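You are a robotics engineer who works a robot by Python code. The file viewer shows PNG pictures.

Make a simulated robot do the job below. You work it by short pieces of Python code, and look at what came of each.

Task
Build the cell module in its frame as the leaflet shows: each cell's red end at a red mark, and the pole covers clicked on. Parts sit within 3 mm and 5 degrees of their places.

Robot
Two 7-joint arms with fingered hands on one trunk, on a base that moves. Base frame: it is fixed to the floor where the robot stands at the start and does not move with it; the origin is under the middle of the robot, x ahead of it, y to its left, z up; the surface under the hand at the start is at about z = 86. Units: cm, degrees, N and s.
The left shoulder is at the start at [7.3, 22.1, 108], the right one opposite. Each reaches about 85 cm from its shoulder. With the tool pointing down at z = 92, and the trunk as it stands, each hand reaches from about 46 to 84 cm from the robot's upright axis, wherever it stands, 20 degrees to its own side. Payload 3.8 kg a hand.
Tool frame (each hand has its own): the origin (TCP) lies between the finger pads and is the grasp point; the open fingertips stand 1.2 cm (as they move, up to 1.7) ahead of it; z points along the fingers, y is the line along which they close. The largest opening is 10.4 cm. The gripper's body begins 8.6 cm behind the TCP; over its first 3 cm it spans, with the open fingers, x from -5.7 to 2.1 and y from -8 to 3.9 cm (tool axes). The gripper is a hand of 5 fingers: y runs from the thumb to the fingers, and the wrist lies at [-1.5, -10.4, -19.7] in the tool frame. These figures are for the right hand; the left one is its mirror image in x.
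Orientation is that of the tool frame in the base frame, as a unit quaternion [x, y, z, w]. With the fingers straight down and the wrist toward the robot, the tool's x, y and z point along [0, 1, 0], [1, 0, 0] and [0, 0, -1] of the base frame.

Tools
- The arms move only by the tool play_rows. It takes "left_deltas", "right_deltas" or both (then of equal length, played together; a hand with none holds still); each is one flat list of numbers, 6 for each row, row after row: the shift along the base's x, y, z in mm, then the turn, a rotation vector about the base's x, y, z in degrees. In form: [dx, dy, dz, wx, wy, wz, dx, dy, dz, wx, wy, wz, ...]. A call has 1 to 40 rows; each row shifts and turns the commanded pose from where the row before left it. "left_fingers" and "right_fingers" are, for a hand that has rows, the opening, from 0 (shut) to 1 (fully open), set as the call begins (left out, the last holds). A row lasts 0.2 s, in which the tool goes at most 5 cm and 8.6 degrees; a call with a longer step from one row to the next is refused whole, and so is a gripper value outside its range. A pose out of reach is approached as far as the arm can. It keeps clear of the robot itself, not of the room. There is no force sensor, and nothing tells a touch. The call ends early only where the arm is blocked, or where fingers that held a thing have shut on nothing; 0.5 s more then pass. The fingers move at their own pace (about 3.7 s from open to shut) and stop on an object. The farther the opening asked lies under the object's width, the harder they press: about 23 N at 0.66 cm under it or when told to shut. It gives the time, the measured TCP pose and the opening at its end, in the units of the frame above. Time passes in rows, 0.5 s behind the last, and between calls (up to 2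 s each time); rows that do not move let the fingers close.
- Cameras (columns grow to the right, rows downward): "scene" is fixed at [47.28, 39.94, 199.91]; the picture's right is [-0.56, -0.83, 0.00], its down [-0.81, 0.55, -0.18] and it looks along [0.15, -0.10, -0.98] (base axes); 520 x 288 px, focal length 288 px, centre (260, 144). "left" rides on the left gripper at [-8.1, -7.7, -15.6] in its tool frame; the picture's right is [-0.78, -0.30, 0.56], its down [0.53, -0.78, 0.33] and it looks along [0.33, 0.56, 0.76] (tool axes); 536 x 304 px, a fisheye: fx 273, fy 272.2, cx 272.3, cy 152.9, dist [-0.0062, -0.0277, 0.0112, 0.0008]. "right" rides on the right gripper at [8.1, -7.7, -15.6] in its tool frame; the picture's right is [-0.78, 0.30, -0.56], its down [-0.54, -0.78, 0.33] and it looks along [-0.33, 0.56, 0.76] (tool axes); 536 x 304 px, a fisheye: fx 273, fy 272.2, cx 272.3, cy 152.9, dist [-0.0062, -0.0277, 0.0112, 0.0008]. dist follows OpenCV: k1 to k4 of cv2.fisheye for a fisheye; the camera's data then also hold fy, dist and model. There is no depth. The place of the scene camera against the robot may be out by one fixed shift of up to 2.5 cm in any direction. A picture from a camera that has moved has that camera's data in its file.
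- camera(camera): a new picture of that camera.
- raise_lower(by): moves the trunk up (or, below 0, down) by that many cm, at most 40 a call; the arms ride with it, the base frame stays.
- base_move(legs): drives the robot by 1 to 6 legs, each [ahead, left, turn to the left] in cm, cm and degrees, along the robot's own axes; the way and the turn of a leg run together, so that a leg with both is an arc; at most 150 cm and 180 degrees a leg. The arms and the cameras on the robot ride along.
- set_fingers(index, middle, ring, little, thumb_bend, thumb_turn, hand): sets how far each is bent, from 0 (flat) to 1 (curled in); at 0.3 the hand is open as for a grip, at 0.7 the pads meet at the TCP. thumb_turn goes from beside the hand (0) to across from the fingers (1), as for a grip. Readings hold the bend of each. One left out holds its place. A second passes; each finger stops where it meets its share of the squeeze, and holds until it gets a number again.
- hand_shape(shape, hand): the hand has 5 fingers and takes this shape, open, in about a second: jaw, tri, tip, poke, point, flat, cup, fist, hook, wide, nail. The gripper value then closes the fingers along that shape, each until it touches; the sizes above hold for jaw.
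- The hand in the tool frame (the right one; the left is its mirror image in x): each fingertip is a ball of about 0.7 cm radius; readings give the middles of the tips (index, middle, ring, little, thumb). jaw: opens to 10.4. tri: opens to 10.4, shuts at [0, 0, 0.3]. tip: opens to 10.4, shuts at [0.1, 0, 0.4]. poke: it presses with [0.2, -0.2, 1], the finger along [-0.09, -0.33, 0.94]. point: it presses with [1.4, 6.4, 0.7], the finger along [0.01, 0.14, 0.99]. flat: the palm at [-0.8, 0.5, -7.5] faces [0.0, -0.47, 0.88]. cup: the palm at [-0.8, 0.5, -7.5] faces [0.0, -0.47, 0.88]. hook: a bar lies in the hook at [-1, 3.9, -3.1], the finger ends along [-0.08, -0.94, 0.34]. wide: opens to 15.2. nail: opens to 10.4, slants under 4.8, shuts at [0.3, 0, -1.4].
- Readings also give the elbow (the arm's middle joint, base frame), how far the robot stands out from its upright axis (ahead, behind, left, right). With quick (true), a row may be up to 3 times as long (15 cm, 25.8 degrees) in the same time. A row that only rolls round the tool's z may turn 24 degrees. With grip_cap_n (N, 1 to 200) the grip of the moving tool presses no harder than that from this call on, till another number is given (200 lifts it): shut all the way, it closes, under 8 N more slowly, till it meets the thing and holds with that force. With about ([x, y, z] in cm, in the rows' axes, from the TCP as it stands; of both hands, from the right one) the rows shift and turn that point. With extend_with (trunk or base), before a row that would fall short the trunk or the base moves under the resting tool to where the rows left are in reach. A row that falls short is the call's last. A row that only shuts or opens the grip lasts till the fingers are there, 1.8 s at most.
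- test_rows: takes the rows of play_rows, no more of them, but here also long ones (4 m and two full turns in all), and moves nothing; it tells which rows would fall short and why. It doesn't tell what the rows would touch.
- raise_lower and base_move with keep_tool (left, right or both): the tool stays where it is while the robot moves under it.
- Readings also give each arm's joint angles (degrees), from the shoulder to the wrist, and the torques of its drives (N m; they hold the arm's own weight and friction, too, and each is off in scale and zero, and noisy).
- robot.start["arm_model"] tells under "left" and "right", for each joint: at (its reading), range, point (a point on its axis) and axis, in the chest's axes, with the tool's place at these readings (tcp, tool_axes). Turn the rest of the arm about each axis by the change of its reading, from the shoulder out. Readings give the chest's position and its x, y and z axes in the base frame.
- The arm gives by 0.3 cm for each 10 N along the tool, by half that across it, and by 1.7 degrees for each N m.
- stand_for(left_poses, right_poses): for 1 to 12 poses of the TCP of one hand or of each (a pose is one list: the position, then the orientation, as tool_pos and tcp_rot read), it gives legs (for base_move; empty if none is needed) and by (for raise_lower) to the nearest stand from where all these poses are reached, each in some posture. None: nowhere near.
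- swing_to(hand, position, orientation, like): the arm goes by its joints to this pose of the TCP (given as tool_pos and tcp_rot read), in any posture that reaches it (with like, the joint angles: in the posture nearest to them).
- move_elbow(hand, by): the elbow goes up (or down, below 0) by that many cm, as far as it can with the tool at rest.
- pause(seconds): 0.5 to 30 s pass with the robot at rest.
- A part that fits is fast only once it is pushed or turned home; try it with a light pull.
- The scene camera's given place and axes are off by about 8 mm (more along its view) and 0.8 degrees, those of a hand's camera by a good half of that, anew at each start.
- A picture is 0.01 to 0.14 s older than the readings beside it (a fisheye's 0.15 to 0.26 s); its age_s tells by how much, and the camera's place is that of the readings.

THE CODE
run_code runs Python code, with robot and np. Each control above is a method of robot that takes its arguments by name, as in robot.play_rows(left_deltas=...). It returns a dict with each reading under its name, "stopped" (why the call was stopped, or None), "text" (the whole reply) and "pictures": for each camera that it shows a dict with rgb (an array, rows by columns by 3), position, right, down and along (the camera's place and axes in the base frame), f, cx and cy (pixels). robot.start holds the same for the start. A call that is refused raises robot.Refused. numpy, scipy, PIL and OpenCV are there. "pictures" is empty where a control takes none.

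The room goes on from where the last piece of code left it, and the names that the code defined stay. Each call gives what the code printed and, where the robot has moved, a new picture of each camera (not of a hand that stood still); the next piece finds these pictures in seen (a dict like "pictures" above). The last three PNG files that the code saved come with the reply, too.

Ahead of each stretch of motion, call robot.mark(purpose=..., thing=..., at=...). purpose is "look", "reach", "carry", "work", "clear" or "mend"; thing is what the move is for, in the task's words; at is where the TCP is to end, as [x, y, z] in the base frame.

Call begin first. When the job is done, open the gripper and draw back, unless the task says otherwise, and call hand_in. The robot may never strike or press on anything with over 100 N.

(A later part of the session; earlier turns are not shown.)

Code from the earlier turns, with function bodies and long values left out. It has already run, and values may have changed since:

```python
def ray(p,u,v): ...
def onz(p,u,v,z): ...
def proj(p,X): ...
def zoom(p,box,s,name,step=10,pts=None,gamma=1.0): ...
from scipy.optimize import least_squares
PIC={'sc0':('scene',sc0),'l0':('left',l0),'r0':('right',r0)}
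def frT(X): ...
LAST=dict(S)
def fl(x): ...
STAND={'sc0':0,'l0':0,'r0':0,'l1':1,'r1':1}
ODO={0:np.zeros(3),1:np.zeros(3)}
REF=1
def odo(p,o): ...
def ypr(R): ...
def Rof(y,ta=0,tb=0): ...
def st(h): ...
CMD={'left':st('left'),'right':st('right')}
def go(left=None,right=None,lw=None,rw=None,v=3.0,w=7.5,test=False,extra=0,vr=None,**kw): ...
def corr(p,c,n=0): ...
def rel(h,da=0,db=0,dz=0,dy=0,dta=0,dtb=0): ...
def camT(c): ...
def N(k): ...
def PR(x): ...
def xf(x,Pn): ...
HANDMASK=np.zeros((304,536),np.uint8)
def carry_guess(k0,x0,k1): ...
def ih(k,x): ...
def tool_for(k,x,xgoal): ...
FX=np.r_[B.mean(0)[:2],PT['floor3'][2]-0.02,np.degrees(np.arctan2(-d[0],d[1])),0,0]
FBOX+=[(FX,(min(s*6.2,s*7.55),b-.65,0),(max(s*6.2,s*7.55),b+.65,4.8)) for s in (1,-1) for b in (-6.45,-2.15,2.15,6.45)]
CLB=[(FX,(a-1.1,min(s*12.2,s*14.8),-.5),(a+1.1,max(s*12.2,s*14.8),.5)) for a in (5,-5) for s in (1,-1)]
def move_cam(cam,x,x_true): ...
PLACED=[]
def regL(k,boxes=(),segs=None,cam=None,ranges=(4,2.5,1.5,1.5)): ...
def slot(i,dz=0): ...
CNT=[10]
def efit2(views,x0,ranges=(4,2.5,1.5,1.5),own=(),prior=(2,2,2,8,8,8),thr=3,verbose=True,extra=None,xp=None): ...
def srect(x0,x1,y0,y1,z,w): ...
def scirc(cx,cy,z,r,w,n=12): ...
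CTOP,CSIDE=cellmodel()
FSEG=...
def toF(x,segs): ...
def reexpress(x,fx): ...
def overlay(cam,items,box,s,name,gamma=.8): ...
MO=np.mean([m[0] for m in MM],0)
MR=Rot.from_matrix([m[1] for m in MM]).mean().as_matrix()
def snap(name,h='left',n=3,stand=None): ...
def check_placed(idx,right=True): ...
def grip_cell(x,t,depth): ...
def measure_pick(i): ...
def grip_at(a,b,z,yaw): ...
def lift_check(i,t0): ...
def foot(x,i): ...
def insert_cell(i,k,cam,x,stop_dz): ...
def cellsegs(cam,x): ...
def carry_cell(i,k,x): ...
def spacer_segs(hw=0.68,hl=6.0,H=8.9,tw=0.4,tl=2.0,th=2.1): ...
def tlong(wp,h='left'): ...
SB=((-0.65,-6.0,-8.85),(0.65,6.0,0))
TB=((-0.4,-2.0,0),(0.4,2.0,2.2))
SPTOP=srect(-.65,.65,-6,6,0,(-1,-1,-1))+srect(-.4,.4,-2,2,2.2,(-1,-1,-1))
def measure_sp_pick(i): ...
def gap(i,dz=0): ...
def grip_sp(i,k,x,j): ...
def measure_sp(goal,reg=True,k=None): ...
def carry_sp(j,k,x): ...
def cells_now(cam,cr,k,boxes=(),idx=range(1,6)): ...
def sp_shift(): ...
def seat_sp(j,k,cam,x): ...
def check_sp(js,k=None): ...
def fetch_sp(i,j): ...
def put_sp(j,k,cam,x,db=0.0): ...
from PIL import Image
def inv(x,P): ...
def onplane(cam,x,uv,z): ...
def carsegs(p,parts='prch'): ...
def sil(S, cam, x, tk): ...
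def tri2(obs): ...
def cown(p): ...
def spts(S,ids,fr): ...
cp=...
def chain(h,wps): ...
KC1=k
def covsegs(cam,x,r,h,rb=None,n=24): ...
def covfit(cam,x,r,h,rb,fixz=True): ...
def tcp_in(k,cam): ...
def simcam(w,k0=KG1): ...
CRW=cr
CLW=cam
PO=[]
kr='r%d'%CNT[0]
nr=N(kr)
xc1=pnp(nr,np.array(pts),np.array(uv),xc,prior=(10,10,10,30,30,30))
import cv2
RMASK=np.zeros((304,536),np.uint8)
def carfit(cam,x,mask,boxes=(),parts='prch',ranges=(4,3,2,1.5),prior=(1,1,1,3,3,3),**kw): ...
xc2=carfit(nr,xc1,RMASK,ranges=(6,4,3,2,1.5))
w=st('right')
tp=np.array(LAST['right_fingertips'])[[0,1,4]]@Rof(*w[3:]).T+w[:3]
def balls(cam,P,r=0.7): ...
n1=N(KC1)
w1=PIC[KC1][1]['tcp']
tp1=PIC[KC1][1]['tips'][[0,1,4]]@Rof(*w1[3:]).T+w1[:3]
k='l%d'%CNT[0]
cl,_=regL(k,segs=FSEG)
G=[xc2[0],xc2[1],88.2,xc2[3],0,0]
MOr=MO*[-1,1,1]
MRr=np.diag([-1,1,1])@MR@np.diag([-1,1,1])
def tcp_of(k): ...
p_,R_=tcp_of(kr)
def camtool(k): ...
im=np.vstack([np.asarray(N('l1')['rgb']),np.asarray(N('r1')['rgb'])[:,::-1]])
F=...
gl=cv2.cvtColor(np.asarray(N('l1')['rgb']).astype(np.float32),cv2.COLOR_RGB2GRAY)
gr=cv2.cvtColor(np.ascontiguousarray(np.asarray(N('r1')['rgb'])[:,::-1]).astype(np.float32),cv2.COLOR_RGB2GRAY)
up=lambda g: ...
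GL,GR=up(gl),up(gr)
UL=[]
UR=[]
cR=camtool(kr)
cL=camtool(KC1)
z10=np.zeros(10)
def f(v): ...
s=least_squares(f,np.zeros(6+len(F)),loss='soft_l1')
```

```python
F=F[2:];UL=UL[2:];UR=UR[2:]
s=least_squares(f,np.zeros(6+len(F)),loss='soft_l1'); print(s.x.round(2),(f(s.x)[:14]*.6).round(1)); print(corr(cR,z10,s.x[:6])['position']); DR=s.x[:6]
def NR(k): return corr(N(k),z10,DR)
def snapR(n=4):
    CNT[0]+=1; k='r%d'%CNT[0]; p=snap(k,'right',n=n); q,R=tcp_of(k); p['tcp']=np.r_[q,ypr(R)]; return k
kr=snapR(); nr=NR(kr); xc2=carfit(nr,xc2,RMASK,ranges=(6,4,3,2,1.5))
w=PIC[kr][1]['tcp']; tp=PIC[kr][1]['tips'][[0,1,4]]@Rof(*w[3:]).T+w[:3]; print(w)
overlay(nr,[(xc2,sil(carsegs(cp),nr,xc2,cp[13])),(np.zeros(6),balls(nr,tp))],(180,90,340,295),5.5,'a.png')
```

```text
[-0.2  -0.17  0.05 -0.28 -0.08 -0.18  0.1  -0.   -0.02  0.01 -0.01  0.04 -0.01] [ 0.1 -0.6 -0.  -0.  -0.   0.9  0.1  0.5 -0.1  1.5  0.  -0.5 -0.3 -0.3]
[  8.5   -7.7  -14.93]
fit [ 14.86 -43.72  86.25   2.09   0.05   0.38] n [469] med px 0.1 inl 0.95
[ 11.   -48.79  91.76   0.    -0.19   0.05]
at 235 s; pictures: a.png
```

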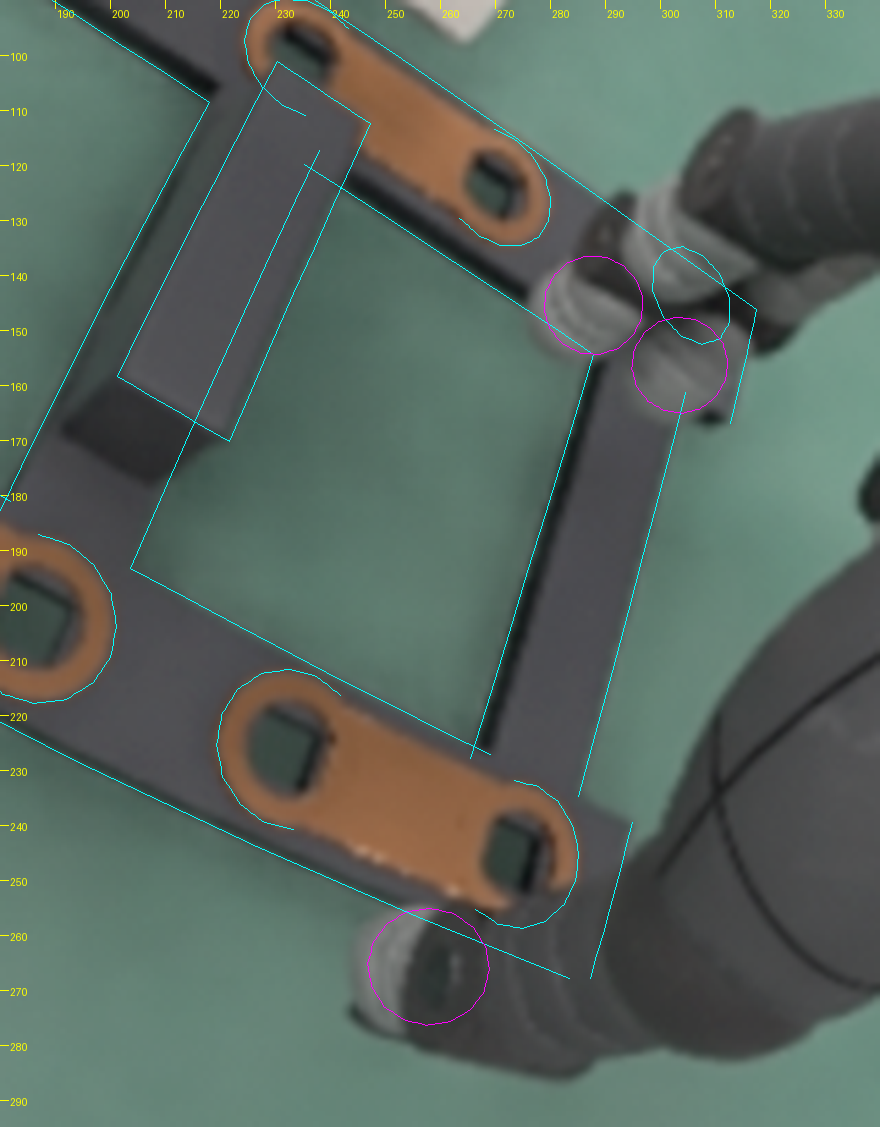

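```python
robot.mark(purpose='reach',thing='busbar carrier',at=fl(frT([15.0,-43.75,88.05])))
wp=[[15.1,-43.7,91.2,1,0,0],[15.1,-43.7,88.05,1,0,0]]
r=go(right=wp,rw=7.7,v=[2,1.1],extra=2); print(r['stopped'],r['right_fingertips'],r['chest position'],r['right_joint torques'])
kr=snapR(); nr=NR(kr); xc3=carfit(nr,xc2,RMASK,ranges=(8,6,4,3,2,1.5)); print('in hand',ih(kr,xc3))
w=PIC[kr][1]['tcp']; tp=PIC[kr][1]['tips'][[0,1,4]]@Rof(*w[3:]).T+w[:3]; print(w); print(inv(xc3,tp))
overlay(nr,[(xc3,sil(carsegs(cp),nr,xc3,cp[13])),(np.zeros(6),balls(nr,tp))],(60,60,380,304),3.8,'a.png')
```

```text
right rows 9 at [ 14.87 -43.73  87.89   0.49   0.     0.  ] err [-0.23 -0.03 -0.16 -0.51  0.    0.  ] w 7.64 q [73.4, 35.9, -83.1, 45.0, -106.7, 39.2, -166.0]
None [[0.81, 4.65, 0.37], [-0.87, 4.5, 0.36], [-2.43, -0.69, -5.49], [-3.71, -0.78, -6.18], [-0.04, -4.7, 0.31]] [15.75, 36.26, 124.6] [18.04, 2.11, 5.76, 0.69, -0.22, -0.74, 0.11]
fit [ 15.03 -43.76  86.18   2.16   0.01   0.13] n [296] med px 0.11 inl 0.91
in hand [0.16 0.13 1.66 1.72 0.15 0.1 ]
[ 14.9  -43.91  87.84   0.45  -0.14   0.03]
[[ 4.53  0.52  1.29]
 [ 4.33 -1.15  1.31]
 [-4.84 -0.05  1.34]]
at 236 s; pictures: scene, right, a.png
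```

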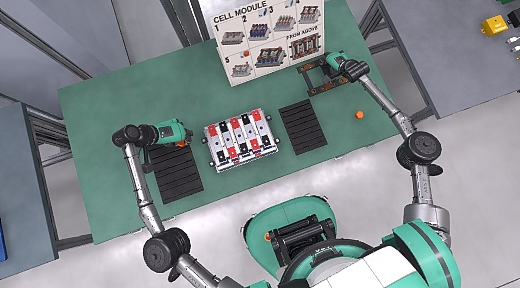

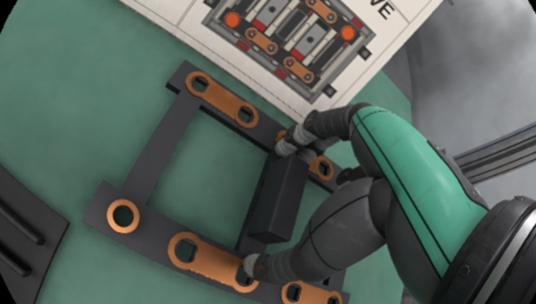

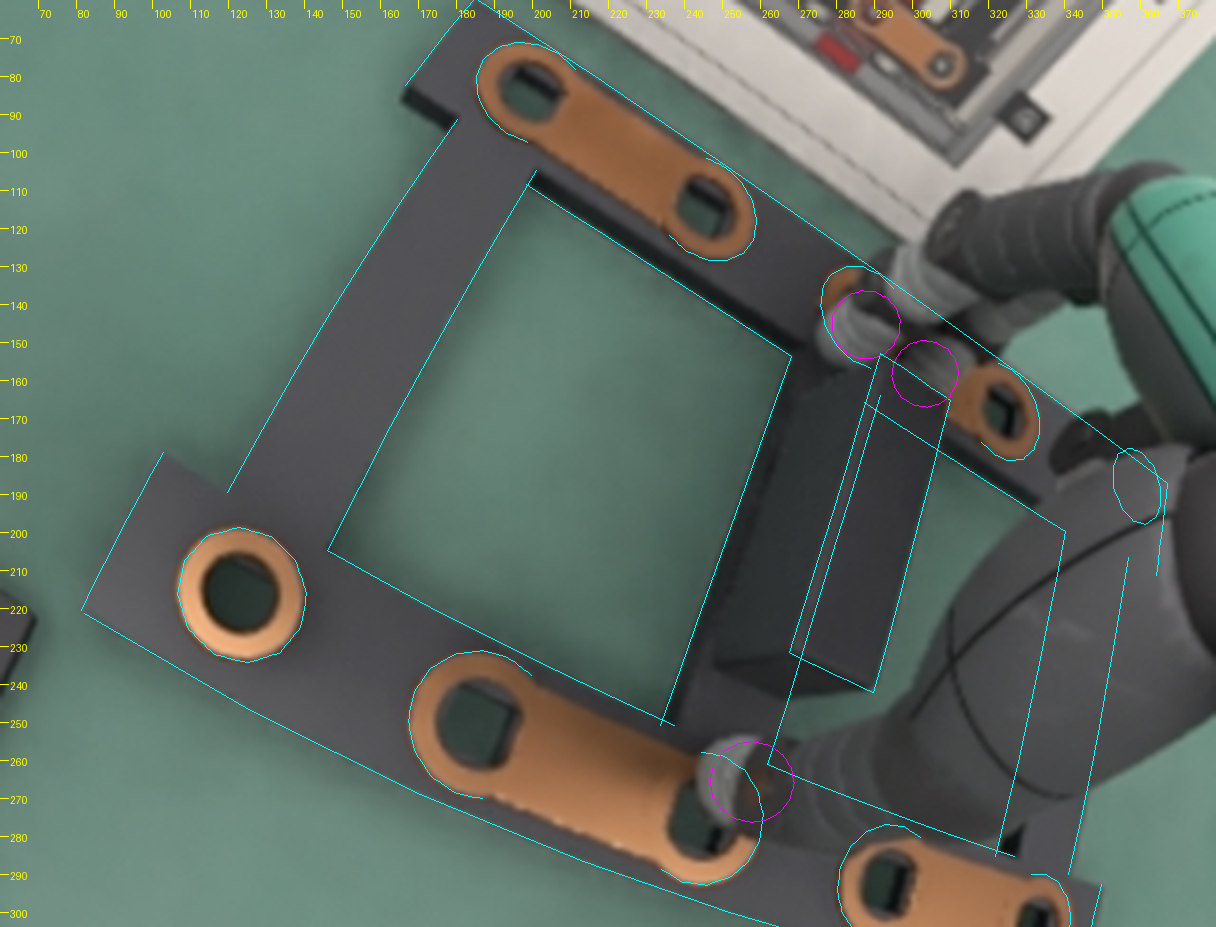

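```python
r=go(right=[rel('right',0.3,0.17,0.1)],rw=0,extra=5,grip_cap_n=13); print(r['stopped'],r['right_fingertips'],r['right_joint torques'],r['left_width'],r['left_fingertips'])
RMASK2=RMASK.copy(); cv2.fillPoly(RMASK2,[np.array([(266,160),(280,128),(330,110),(330,180),(285,184)],np.int32),np.array([(240,240),(290,228),(310,200),(310,300),(240,280)],np.int32)],1)
kr=snapR(); nr=NR(kr); xc4=carfit(nr,xc3,RMASK2,ranges=(8,6,4,3,2,1.5)); print('in hand',ih(kr,xc4))
w=PIC[kr][1]['tcp']; tp=PIC[kr][1]['tips'][[0,1,4]]@Rof(*w[3:]).T+w[:3]; print(w); print(inv(xc4,tp)); HC=dict(k=kr,x=xc4)
overlay(nr,[(xc4,sil(carsegs(cp),nr,xc4,cp[13])),(np.zeros(6),balls(nr,tp))],(60,60,380,304),3.8,'a.png')
```

```text
right rows 7 at [ 15.25 -43.62  88.03   0.49  -0.09   0.07] err [-0.15 -0.09 -0.12 -0.51 -0.09  0.07] w 5.45 q [73.6, 34.8, -82.9, 43.5, -106.3, 39.4, -166.8]
None [[0.8, 3.3, 0.47], [-0.83, 3.36, 0.41], [-2.48, -0.68, -5.93], [-3.61, -0.77, -6.45], [-0.01, -3.72, 0.27]] [18.98, 1.63, 6.09, 0.39, -0.12, -0.92, 0.02] 1.67 [[-0.87, 1.31, 0.45], [0.97, 1.35, 0.45], [2.49, -0.5, -6.51], [3.79, -0.5, -7.15], [-0.02, -2.03, 0.35]]
fit [ 14.99 -43.67  86.17   2.54   0.13   0.07] n [264] med px 0.19 inl 0.94
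in hand [-0.01 -0.19  1.75  2.04  0.21 -0.  ]
[ 15.18 -43.66  87.92   0.5   -0.08   0.07]
[[ 3.52  0.69  1.28]
 [ 3.52 -0.94  1.34]
 [-3.53  0.13  1.48]]
at 238 s; pictures: scene, right, a.png
```

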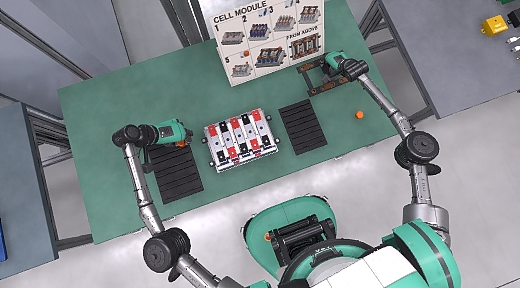

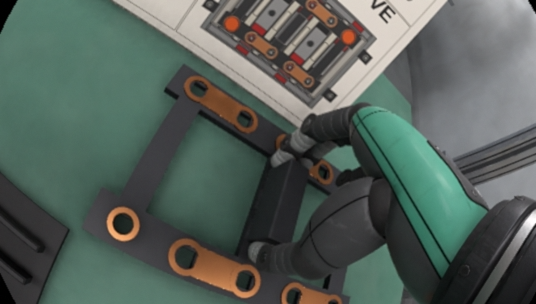

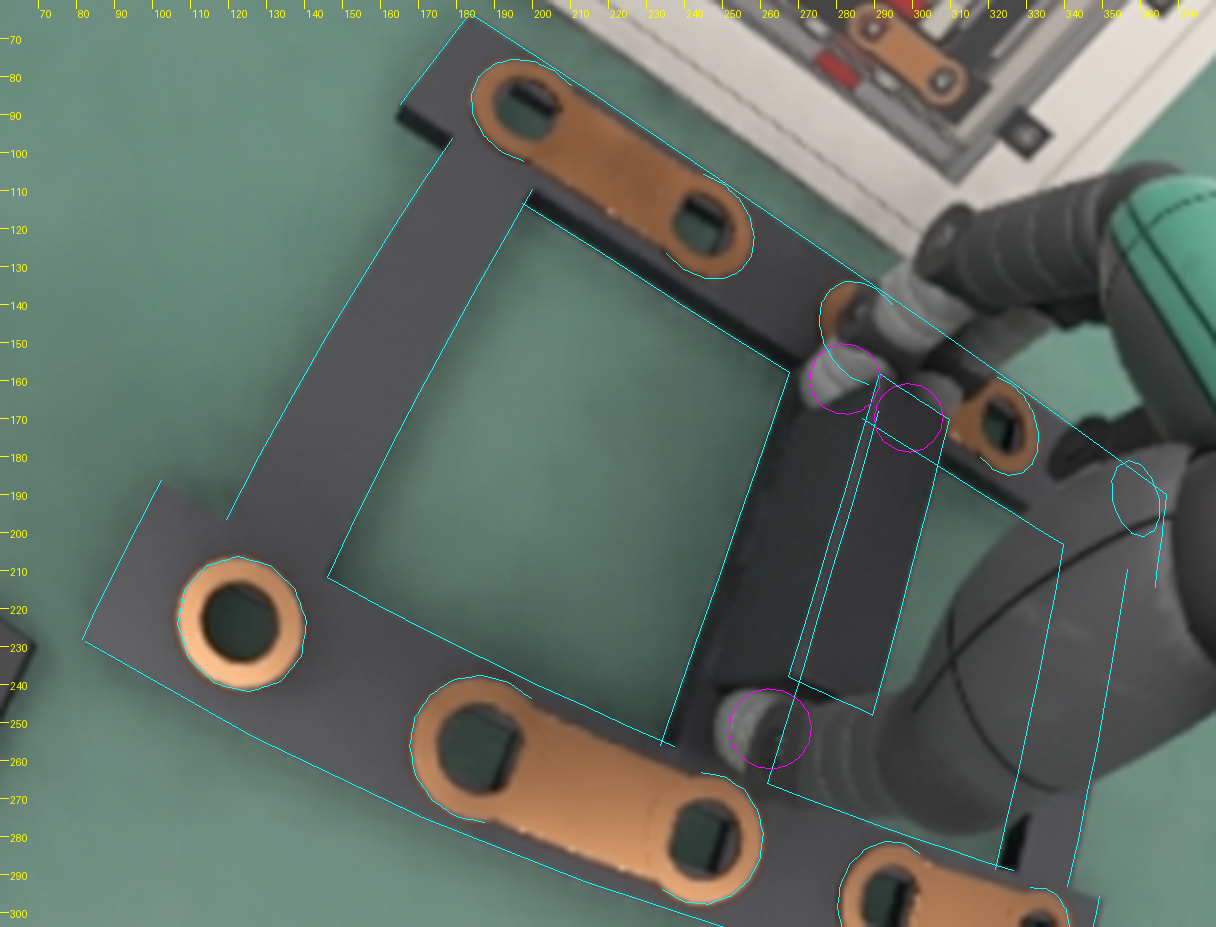

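```python
SEAT=np.r_[xf(FX,[(0,0,9.1+0.56)])[0],FX[3],0,0]
def seat(dz): return SEAT+[0,0,dz,0,0,0]
g=tool_for(kr,xc4,seat(2.5)); print(g)
robot.mark(purpose='carry',thing='busbar carrier',at=fl(frT(g[:3]-[0,0,2.5])))
wp=[rel('right',-0.3,0,2.5),[11,-38,98.5,0,0,0],[7,-26,102,-1,0,0],g+[0.5,-2,1.8,0,0,0],g]
r=go(right=wp,v=[1.0,2.6,3,2.8,1.2],extra=2); print(r['stopped'],r['right_fingertips'],r['right_joint torques'])
PSEG=sum([scirc(s*5.6,(3-i)*4.3,10.19,.38,(0,-1,-1),10) for s in (-1,1) for i in range(1,6)],[])
kr=snapR(); nr=NR(kr); x0=carry_guess(HC['k'],HC['x'],kr); xc5=carfit(nr,x0,RMASK2,parts='rc',ranges=(8,6,4,3,2,1.5)); print('in hand',ih(kr,xc5))
overlay(nr,[(xc5,sil(carsegs(cp),nr,xc5,cp[13])),(FX,PSEG),(FX,FSEG)],(30,40,380,304),3.6,'a.png')
CNT[0]+=1; k='l%d'%CNT[0]; snap(k); zoom(N(k),(190,0,420,190),5.5,'b.png')
```

```text
[ -0.13  -0.31 100.02  -1.92  -0.21   0.01]
right rows 25 at [ -0.39  -0.51 100.01  -1.8   -0.14  -0.18] err [-0.26 -0.2  -0.01  0.12  0.07 -0.19] w 5.29 q [85.9, 4.6, -89.6, 79.1, -133.6, 81.1, -99.7]
None [[0.73, 3.23, 0.3], [-0.86, 3.28, 0.41], [-2.52, -0.36, -6.49], [-3.64, -0.6, -7.09], [-0.21, -3.73, 0.28]] [18.09, -0.02, 8.76, 0.82, -0.88, -0.21, 0.05]
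fit [-0.46 -0.38 98.14  0.85  0.69  0.31] n [46] med px 0.27 inl 0.85
in hand [ 0.   -0.21  1.74  2.78  0.91  0.56]
at 244 s; pictures: scene, right, a.png, b.png
```

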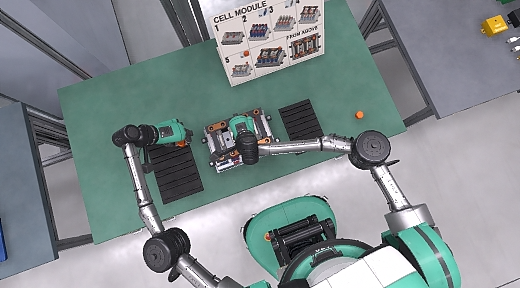

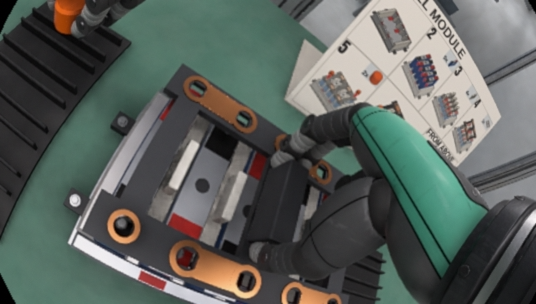

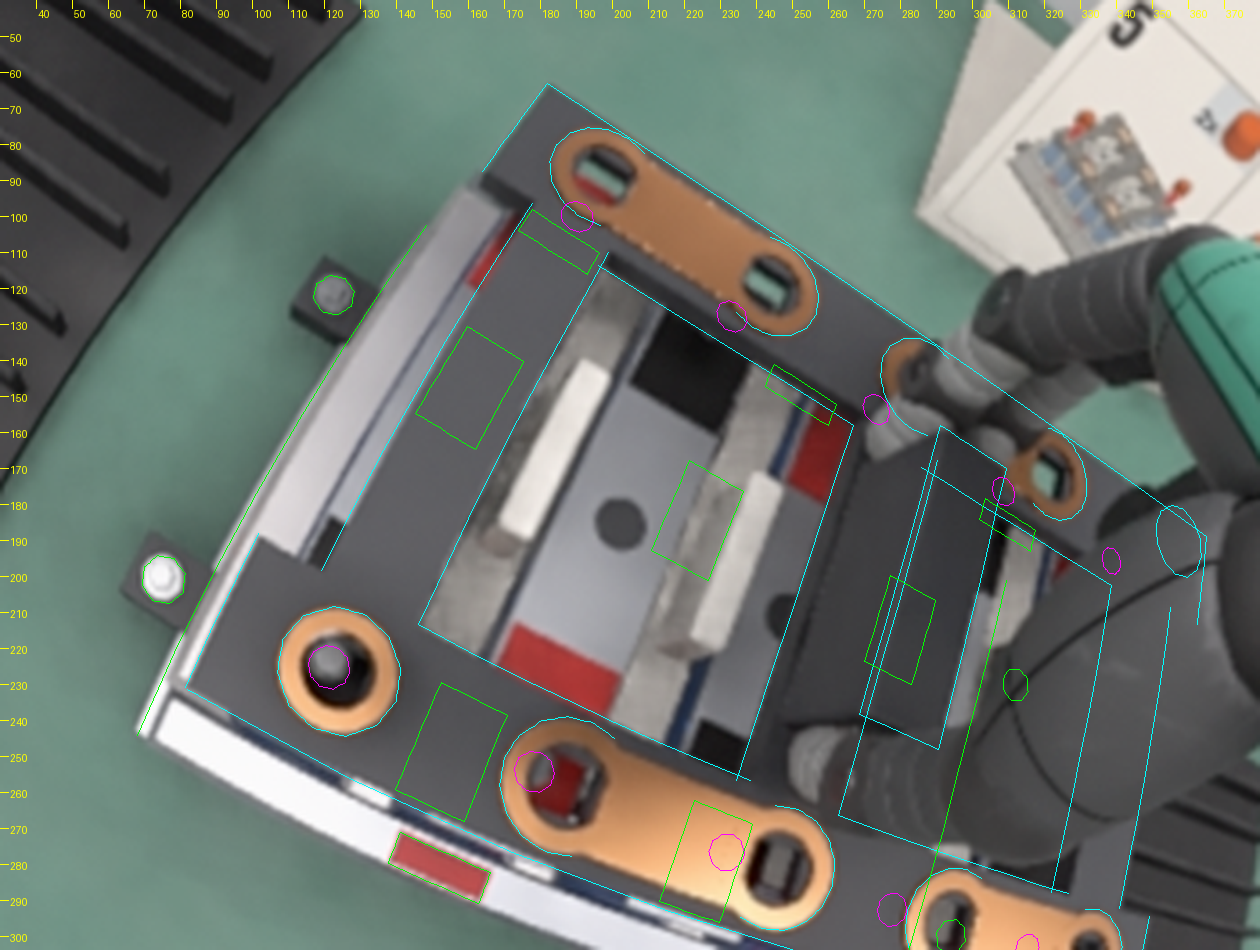

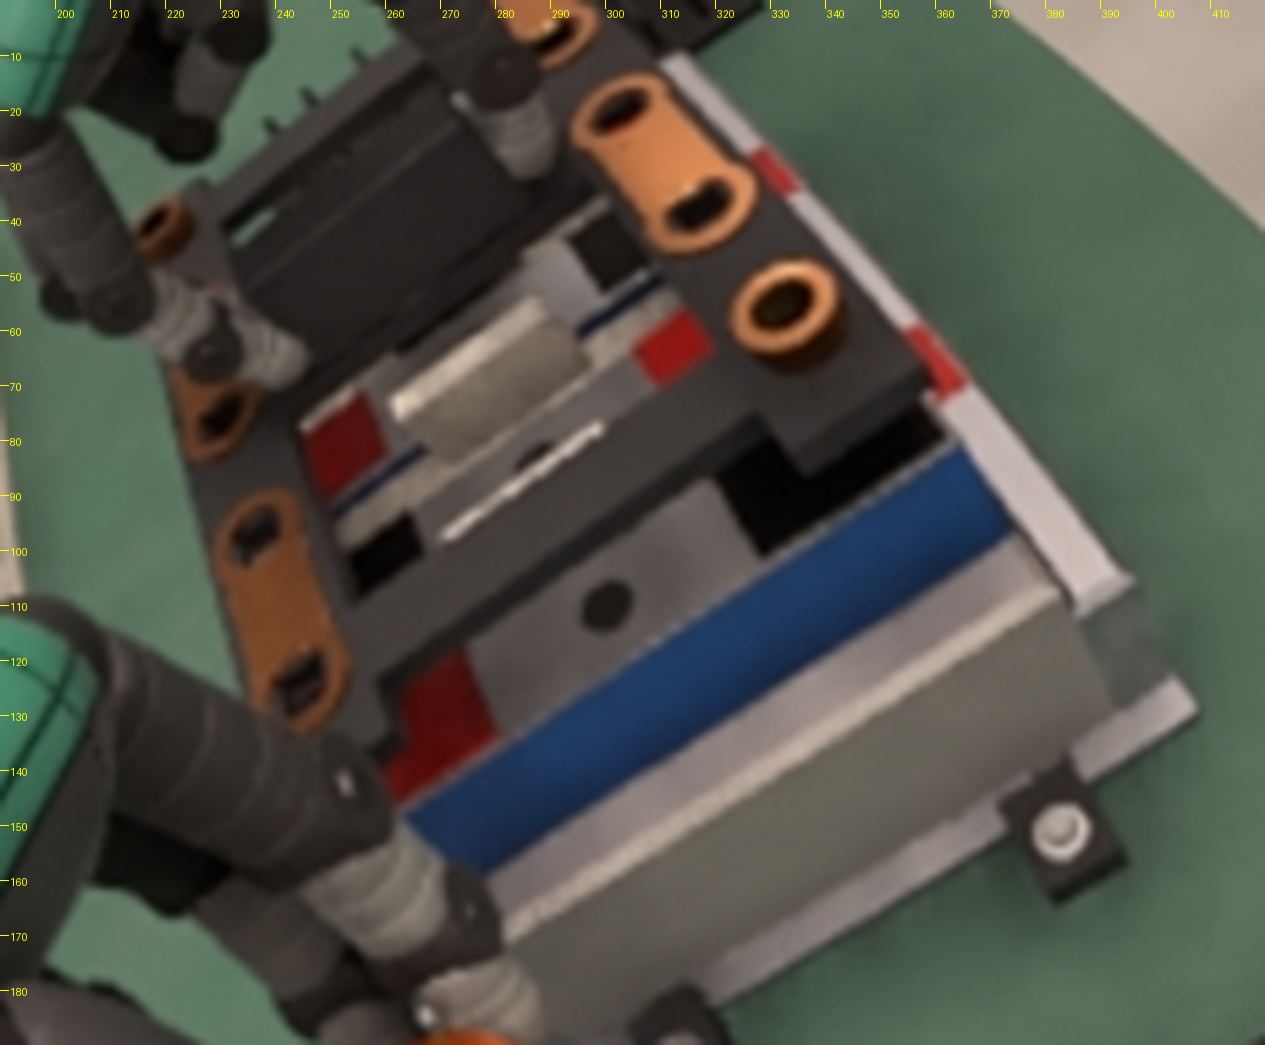

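```python
def carboxes(x,m=0.15):
    B=[((s*5.6-1.45-m,-10.8-m,-.6),(s*5.6+1.45+m,10.8+m,.2)) for s in (1,-1)]+[((-4.3,s*8.6-.95-m,-.6),(4.3,s*8.6+.95+m,0)) for s in (1,-1)]+[((-4.3,-1-m,-.6),(4.3,1+m,0)),((-3,-.9,0),(3,.9,2.9))]
    return [(x,lo,hi) for lo,hi in B]
MSEG=[]
for j in range(1,5):
    x=efit2([(CLW,SPTOP,HANDMASK,FBOX+PLACED[:5]+[(gap(i),)+TB for i in range(1,5) if i!=j]),(CRW,SPTOP,None,FBOX+PLACED[:5]+[(gap(i),)+TB for i in range(1,5) if i!=j])],gap(j),own=[SB,TB],ranges=(3,2,1.5),prior=(.3,.3,.3,1,.3,1.5),verbose=False); print('sp',j,(x-gap(j)).round(2))
    MSEG+=[s for s in toF(x,SPTOP) if s[0][2]>10.5]
print(len(MSEG))
for i in range(1,6):
    oth=FBOX+[p for q,p in enumerate(PLACED) if q!=i-1]
    x=efit2([(CLW,CTOP,HANDMASK,PLACED[5:]),(CRW,CTOP,None,PLACED[5:])],slot(i),ranges=(3,2,1.5),prior=(.3,.3,.3,1,.5,.5),verbose=False); print('cell',i,(x-slot(i)).round(2)); MSEG+=toF(x,CTOP)
P1=scirc(-5.6+PO[0][0],8.6+PO[0][1],10.19,.38,(0,-1,-1),10)
def rhandbox(k):
    w=PIC[k][1]['tcp']; return [(w,(-5.5,-2,-1.3),(6.5,2,3)),(w,(-6.8,-5.8,2.5),(7,2.4,13))]
def measure_car(goal,show=True):
    kr=snapR(5); nr=NR(kr); kl='l'+kr[1:]; snap(kl,n=5); x=carry_guess(HC['k'],HC['x'],kr)
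    x=carfit(nr,x,RMASK2,parts='rc',ranges=(12,8,5,3,2,1.5),verbose=False); HC.update(k=kr,x=x); print('in hand',ih(kr,x).round(2))
    fx=efit2([(nr,FSEG+MSEG,RMASK2,carboxes(x)+FBOX+PLACED),(nr,P1,None,[])],FX,prior=(.3,.3,.3,.4,.4,.4),ranges=(5,3,2,1.5,1.5)); cr=move_cam(nr,fx,FX); uvr=np.vstack([u for u in efit2.uv if len(u)]); x=reexpress(x,fx); print('right only',(x-goal).round(2))
    c0=dict(CLW); c0['rgb']=PIC[kl][1]['rgb']; c0['flt']=PIC[kl][1]['flt']
    fl_=efit2([(c0,FSEG+MSEG,HANDMASK,carboxes(x)+FBOX+CLB+PLACED+rhandbox(kr))],FX,prior=(.1,.1,.1,.1,.1,.1),ranges=(3,2,1.5)); cl=move_cam(c0,fl_,FX)
    outer=lambda c:[s for s in sil(carsegs(cp,'p'),c,x,cp[13]) if s[0][0]>7 and s[1][0]>7]
    xl=efit2([(cl,carsegs(cp,'rc')+outer(cl),HANDMASK,rhandbox(kr))],x,own=cown(cp),ranges=(4,3,2,1.5),prior=(.3,.3,.05,1,.3,.3),verbose=False); print('left only',(xl-goal).round(2))
    x=efit2([(cr,carsegs(cp,'rc')+outer(cr),RMASK2,[]),(cl,carsegs(cp,'rc')+outer(cl),HANDMASK,rhandbox(kr))],x,own=cown(cp),ranges=(4,3,2,1.5),prior=(.5,.5,.5,2,2,2)); print('both',(x-goal).round(2))
    if show:
        overlay(cr,[(x,sil(carsegs(cp),cr,x,cp[13])),(FX,PSEG),(FX,FSEG+MSEG)],(50,50,380,304),3.8,'a.png')
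        overlay(cl,[(x,sil(carsegs(cp),cl,x,cp[13])),(FX,PSEG)],(200,0,400,170),6,'b.png')
    return kr,cr,x,cl
o=measure_car(seat(0))
```

```text
sp 1 [ 0.07  0.18  0.06 -0.01 -0.45  0.11]
sp 2 [-0.1   0.06 -0.02 -0.66 -0.31  0.21]
sp 3 [-0.01 -0.09 -0.07 -0.08 -0.02 -0.01]
sp 4 [-0.01  0.02 -0.09 -0.4  -0.05 -0.06]
16
cell 1 [ 0.08  0.02  0.15 -0.22  0.13 -0.46]
cell 2 [0.01 0.05 0.15 0.14 0.06 0.42]
cell 3 [-0.03 -0.09  0.15 -0.19  0.1   0.07]
cell 4 [ 0.01  0.02  0.11 -0.11  0.12  0.3 ]
cell 5 [ 0.04 -0.12  0.1   0.29 -0.15  0.12]
in hand [ 0.   -0.21  1.74  2.79  0.93  0.53]
fit [-0.27 -0.23 86.11  0.22  0.23  0.29] n [209, 7] med px 0.19 inl 0.83
right only [-0.25 -0.09  2.36  0.64  0.47 -0.01]
fit [-0.37 -0.35 86.15  0.03  0.04 -0.05] n [200] med px 0.11 inl 0.92
left only [-0.29 -0.18  2.3   0.23  0.76 -0.04]
fit [-0.56 -0.41 98.1   0.74  0.87 -0.1 ] n [77, 59] med px 0.25 inl 0.91
both [-0.25 -0.1   2.34  0.63  0.87 -0.1 ]
at 244 s; pictures: a.png, b.png
```

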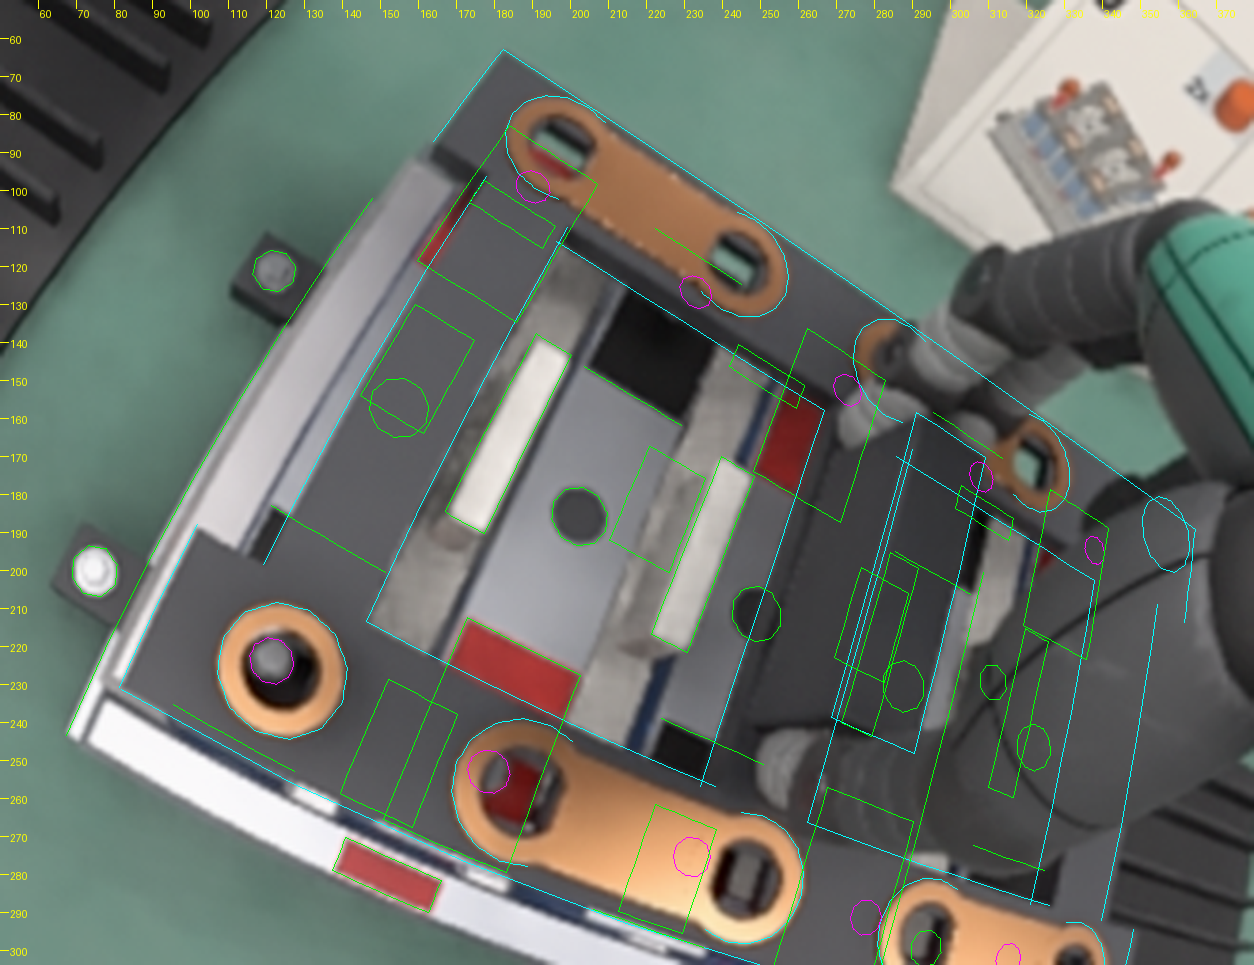

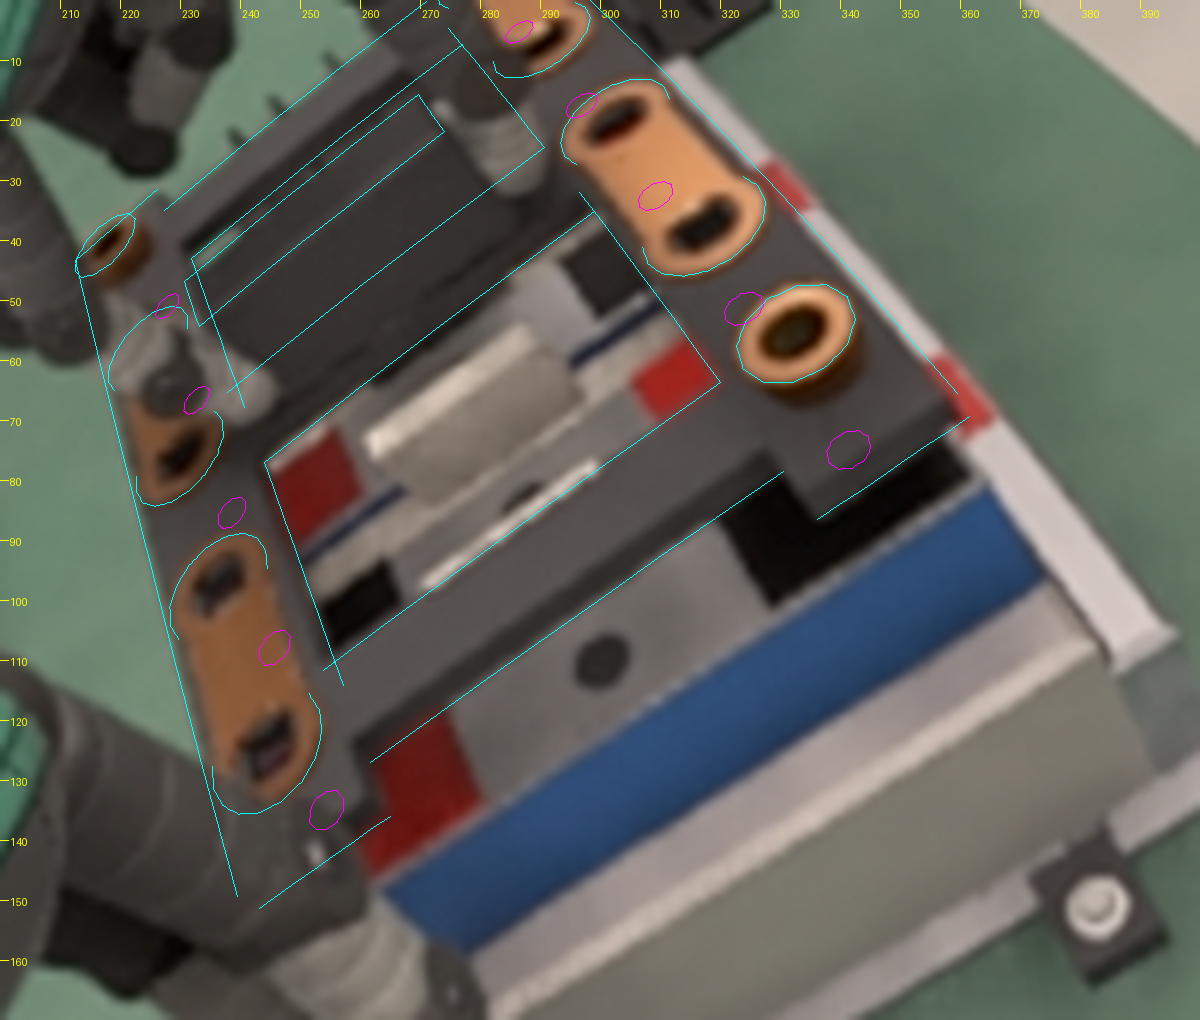

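```python
def dcmd(k,cam,x,g,h):
    n=N(k) if h=='left' else NR(k); w=PIC[k][1]['tcp']; M=np.stack([cam[a] for a in ('right','down','along')],1)@np.stack([n[a] for a in ('right','down','along')],0)
    p=cam['position']+M@(w[:3]-n['position']); g=np.array(g,float); D=PR(g)@PR(x).T; p2=D@(p-x[:3])+g[:3]
    return np.r_[CMD[h][:3]+p2-p,ypr(D@Rof(*CMD[h][3:]))]
kr,cr,x,cl=o; g=dcmd(kr,cr,x,seat(1.4)+[-0.03,-0.01,0,0.05,0,0],'right'); print(g-CMD['right'])
r=go(right=[g],v=0.5,w=0.6,extra=2); print(r['right_joint torques']); o=measure_car(seat(0))
```

```text
[ 0.22  0.11 -0.94 -0.58 -0.87  0.11]
right rows 5 at [-0.06 -0.33 99.16 -2.54 -1.25  0.27] err [-0.16 -0.14  0.08 -0.04 -0.17  0.15] w 5.29 q [85.5, 3.2, -90.3, 76.7, -133.6, 80.9, -100.1]
[17.79, -0.5, 8.08, 0.82, -0.94, -0.22, 0.04]
in hand [ 0.07 -0.21  1.76  1.32  1.15  0.41]
fit [-0.35 -0.33 86.04  0.35  0.22  0.39] n [206, 4] med px 0.19 inl 0.96
right only [ 0.06  0.01  1.48 -1.45 -0.27  0.2 ]
fit [-0.36 -0.36 86.13  0.04 -0.   -0.03] n [225] med px 0.18 inl 0.93
left only [ 0.03 -0.09  1.42 -1.55  0.01  0.09]
fit [-0.27 -0.32 97.24 -1.35  0.1   0.16] n [80, 56] med px 0.21 inl 0.91
both [ 0.05 -0.    1.47 -1.46  0.1   0.16]
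at 245 s; pictures: scene, right, a.png, b.png
```

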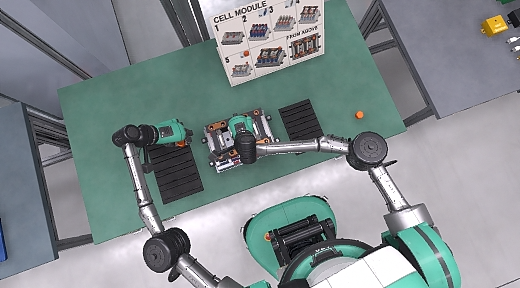

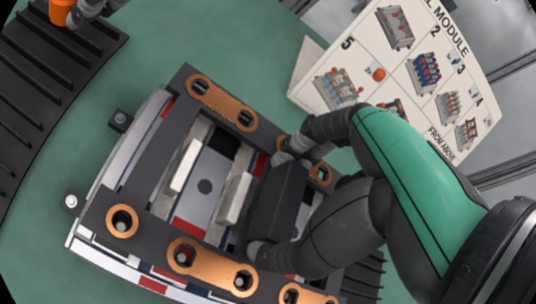

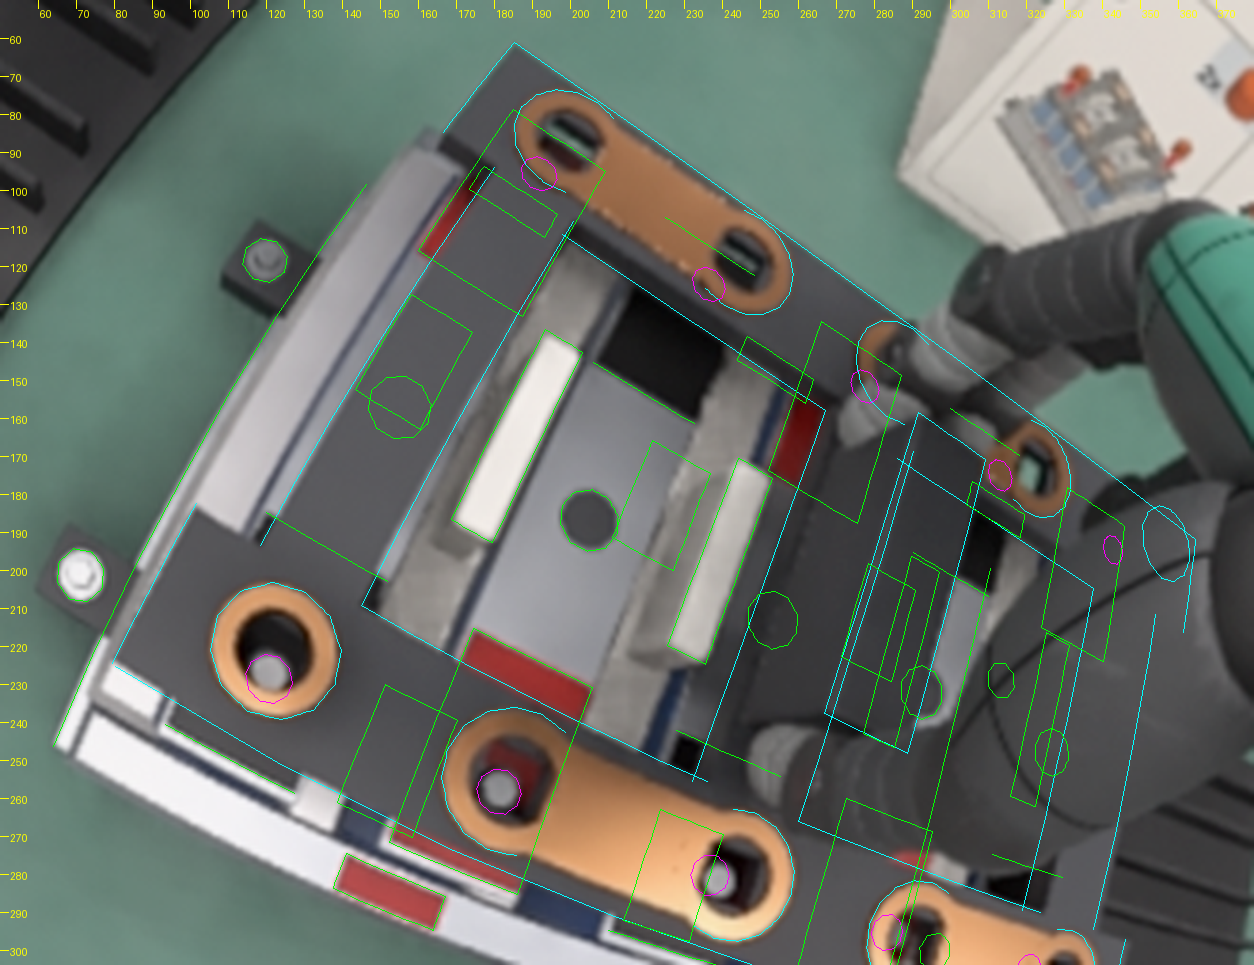

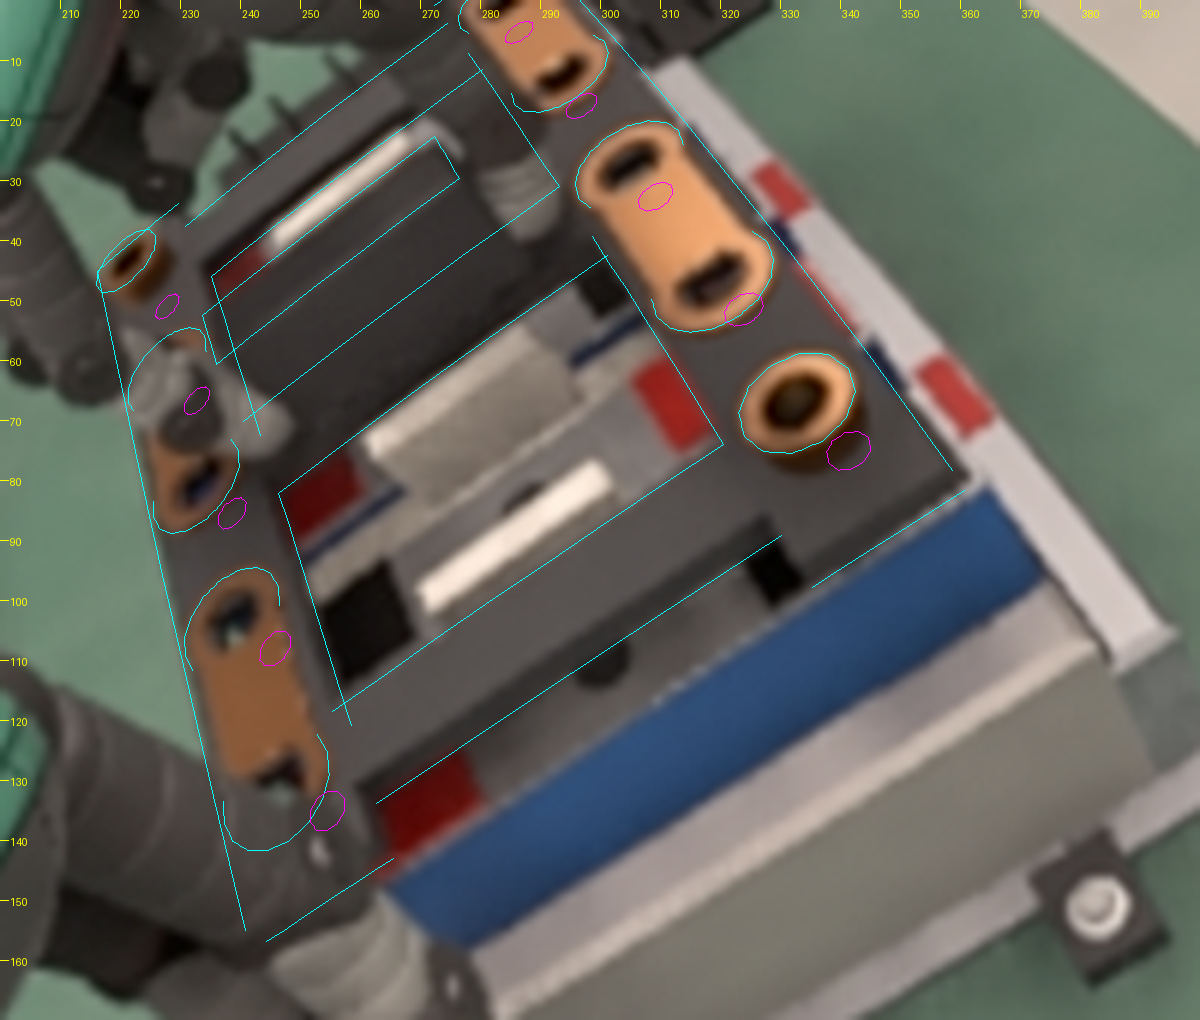

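```python
print(LAST['right_fingertips']); o=measure_car(seat(0),show=False)
rr=robot.camera(camera='right'); print({k:rr[k] for k in rr if 'finger' in k or 'time' in k})
zoom(o[1],(100,190,270,304),7,'a.png',gamma=.7)
```

```text
[[0.75, 3.36, 0.38], [-0.86, 3.28, 0.41], [-2.52, -0.36, -6.49], [-3.64, -0.6, -7.09], [0.02, -3.73, 0.38]]
in hand [ 0.07 -0.21  1.76  1.31  1.17  0.39]
fit [-0.35 -0.33 86.04  0.35  0.22  0.38] n [206, 4] med px 0.2 inl 0.95
right only [ 0.06  0.    1.47 -1.46 -0.24  0.2 ]
fit [-0.36 -0.36 86.13  0.04 -0.   -0.03] n [226] med px 0.18 inl 0.93
left only [ 0.03 -0.09  1.41 -1.57  0.02  0.08]
fit [-0.27 -0.32 97.24 -1.34  0.12  0.16] n [80, 56] med px 0.22 inl 0.91
both [ 0.05 -0.    1.47 -1.46  0.12  0.16]
{}
at 245 s; pictures: a.png
```

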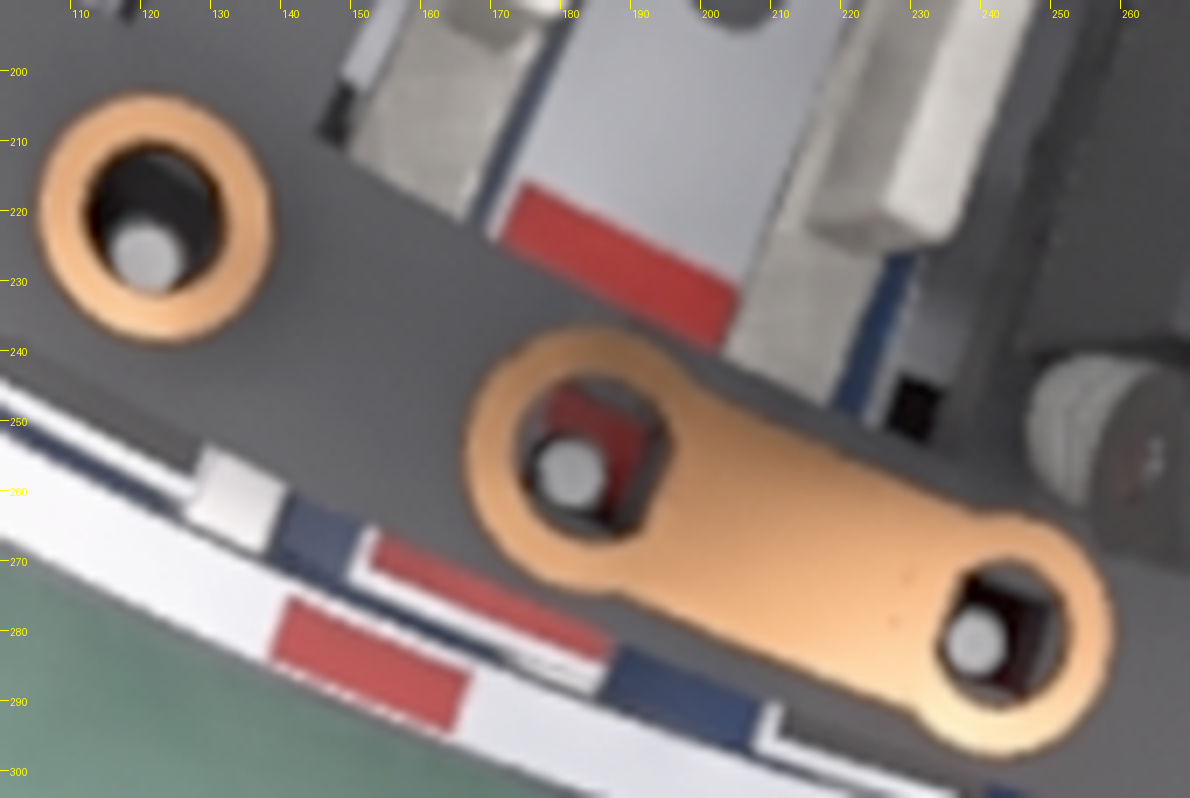

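```python
kr,cr,x,cl=o; off=np.array([0,0.01,0,-0.15,0,0]); g1=dcmd(kr,cr,x,seat(1.33)+off,'right'); g2=dcmd(kr,cr,x,seat(0.6)+off,'right'); print(g1-CMD['right'])
r=go(right=[g1,g2],v=0.3,w=0.7,extra=2); print(r['right_joint torques'],r['right_fingertips']); o=measure_car(seat(0))
```

```text
[-0.05  0.02 -0.14  1.31 -0.12 -0.19]
right rows 8 at [-0.11 -0.35 98.08 -1.32 -1.31  0.01] err [-0.15 -0.18 -0.14 -0.13 -0.11  0.08] w 5.27 q [84.8, 3.3, -91.2, 76.7, -134.4, 79.5, -100.4]
[18.25, -1.04, 8.55, 0.38, -0.89, -0.3, 0.04] [[0.75, 3.36, 0.38], [-0.86, 3.28, 0.41], [-2.52, -0.36, -6.49], [-3.64, -0.6, -7.09], [-0.04, -3.75, 0.33]]
in hand [ 0.02 -0.21  1.73  1.88  0.62  0.79]
fit [-0.44 -0.37 86.21  0.24  0.03  0.38] n [194, 5] med px 0.19 inl 0.88
right only [ 0.03  0.01  0.53  0.37 -0.89  0.34]
fit [-0.36 -0.36 86.11  0.06  0.01 -0.  ] n [177] med px 0.1 inl 0.93
left only [-0.01 -0.08  0.49  0.08 -0.65  0.24]
fit [-0.3  -0.31 96.3   0.44 -0.55  0.28] n [80, 50] med px 0.21 inl 0.93
both [ 0.02  0.01  0.53  0.32 -0.55  0.28]
at 247 s; pictures: scene, right, a.png, b.png
```

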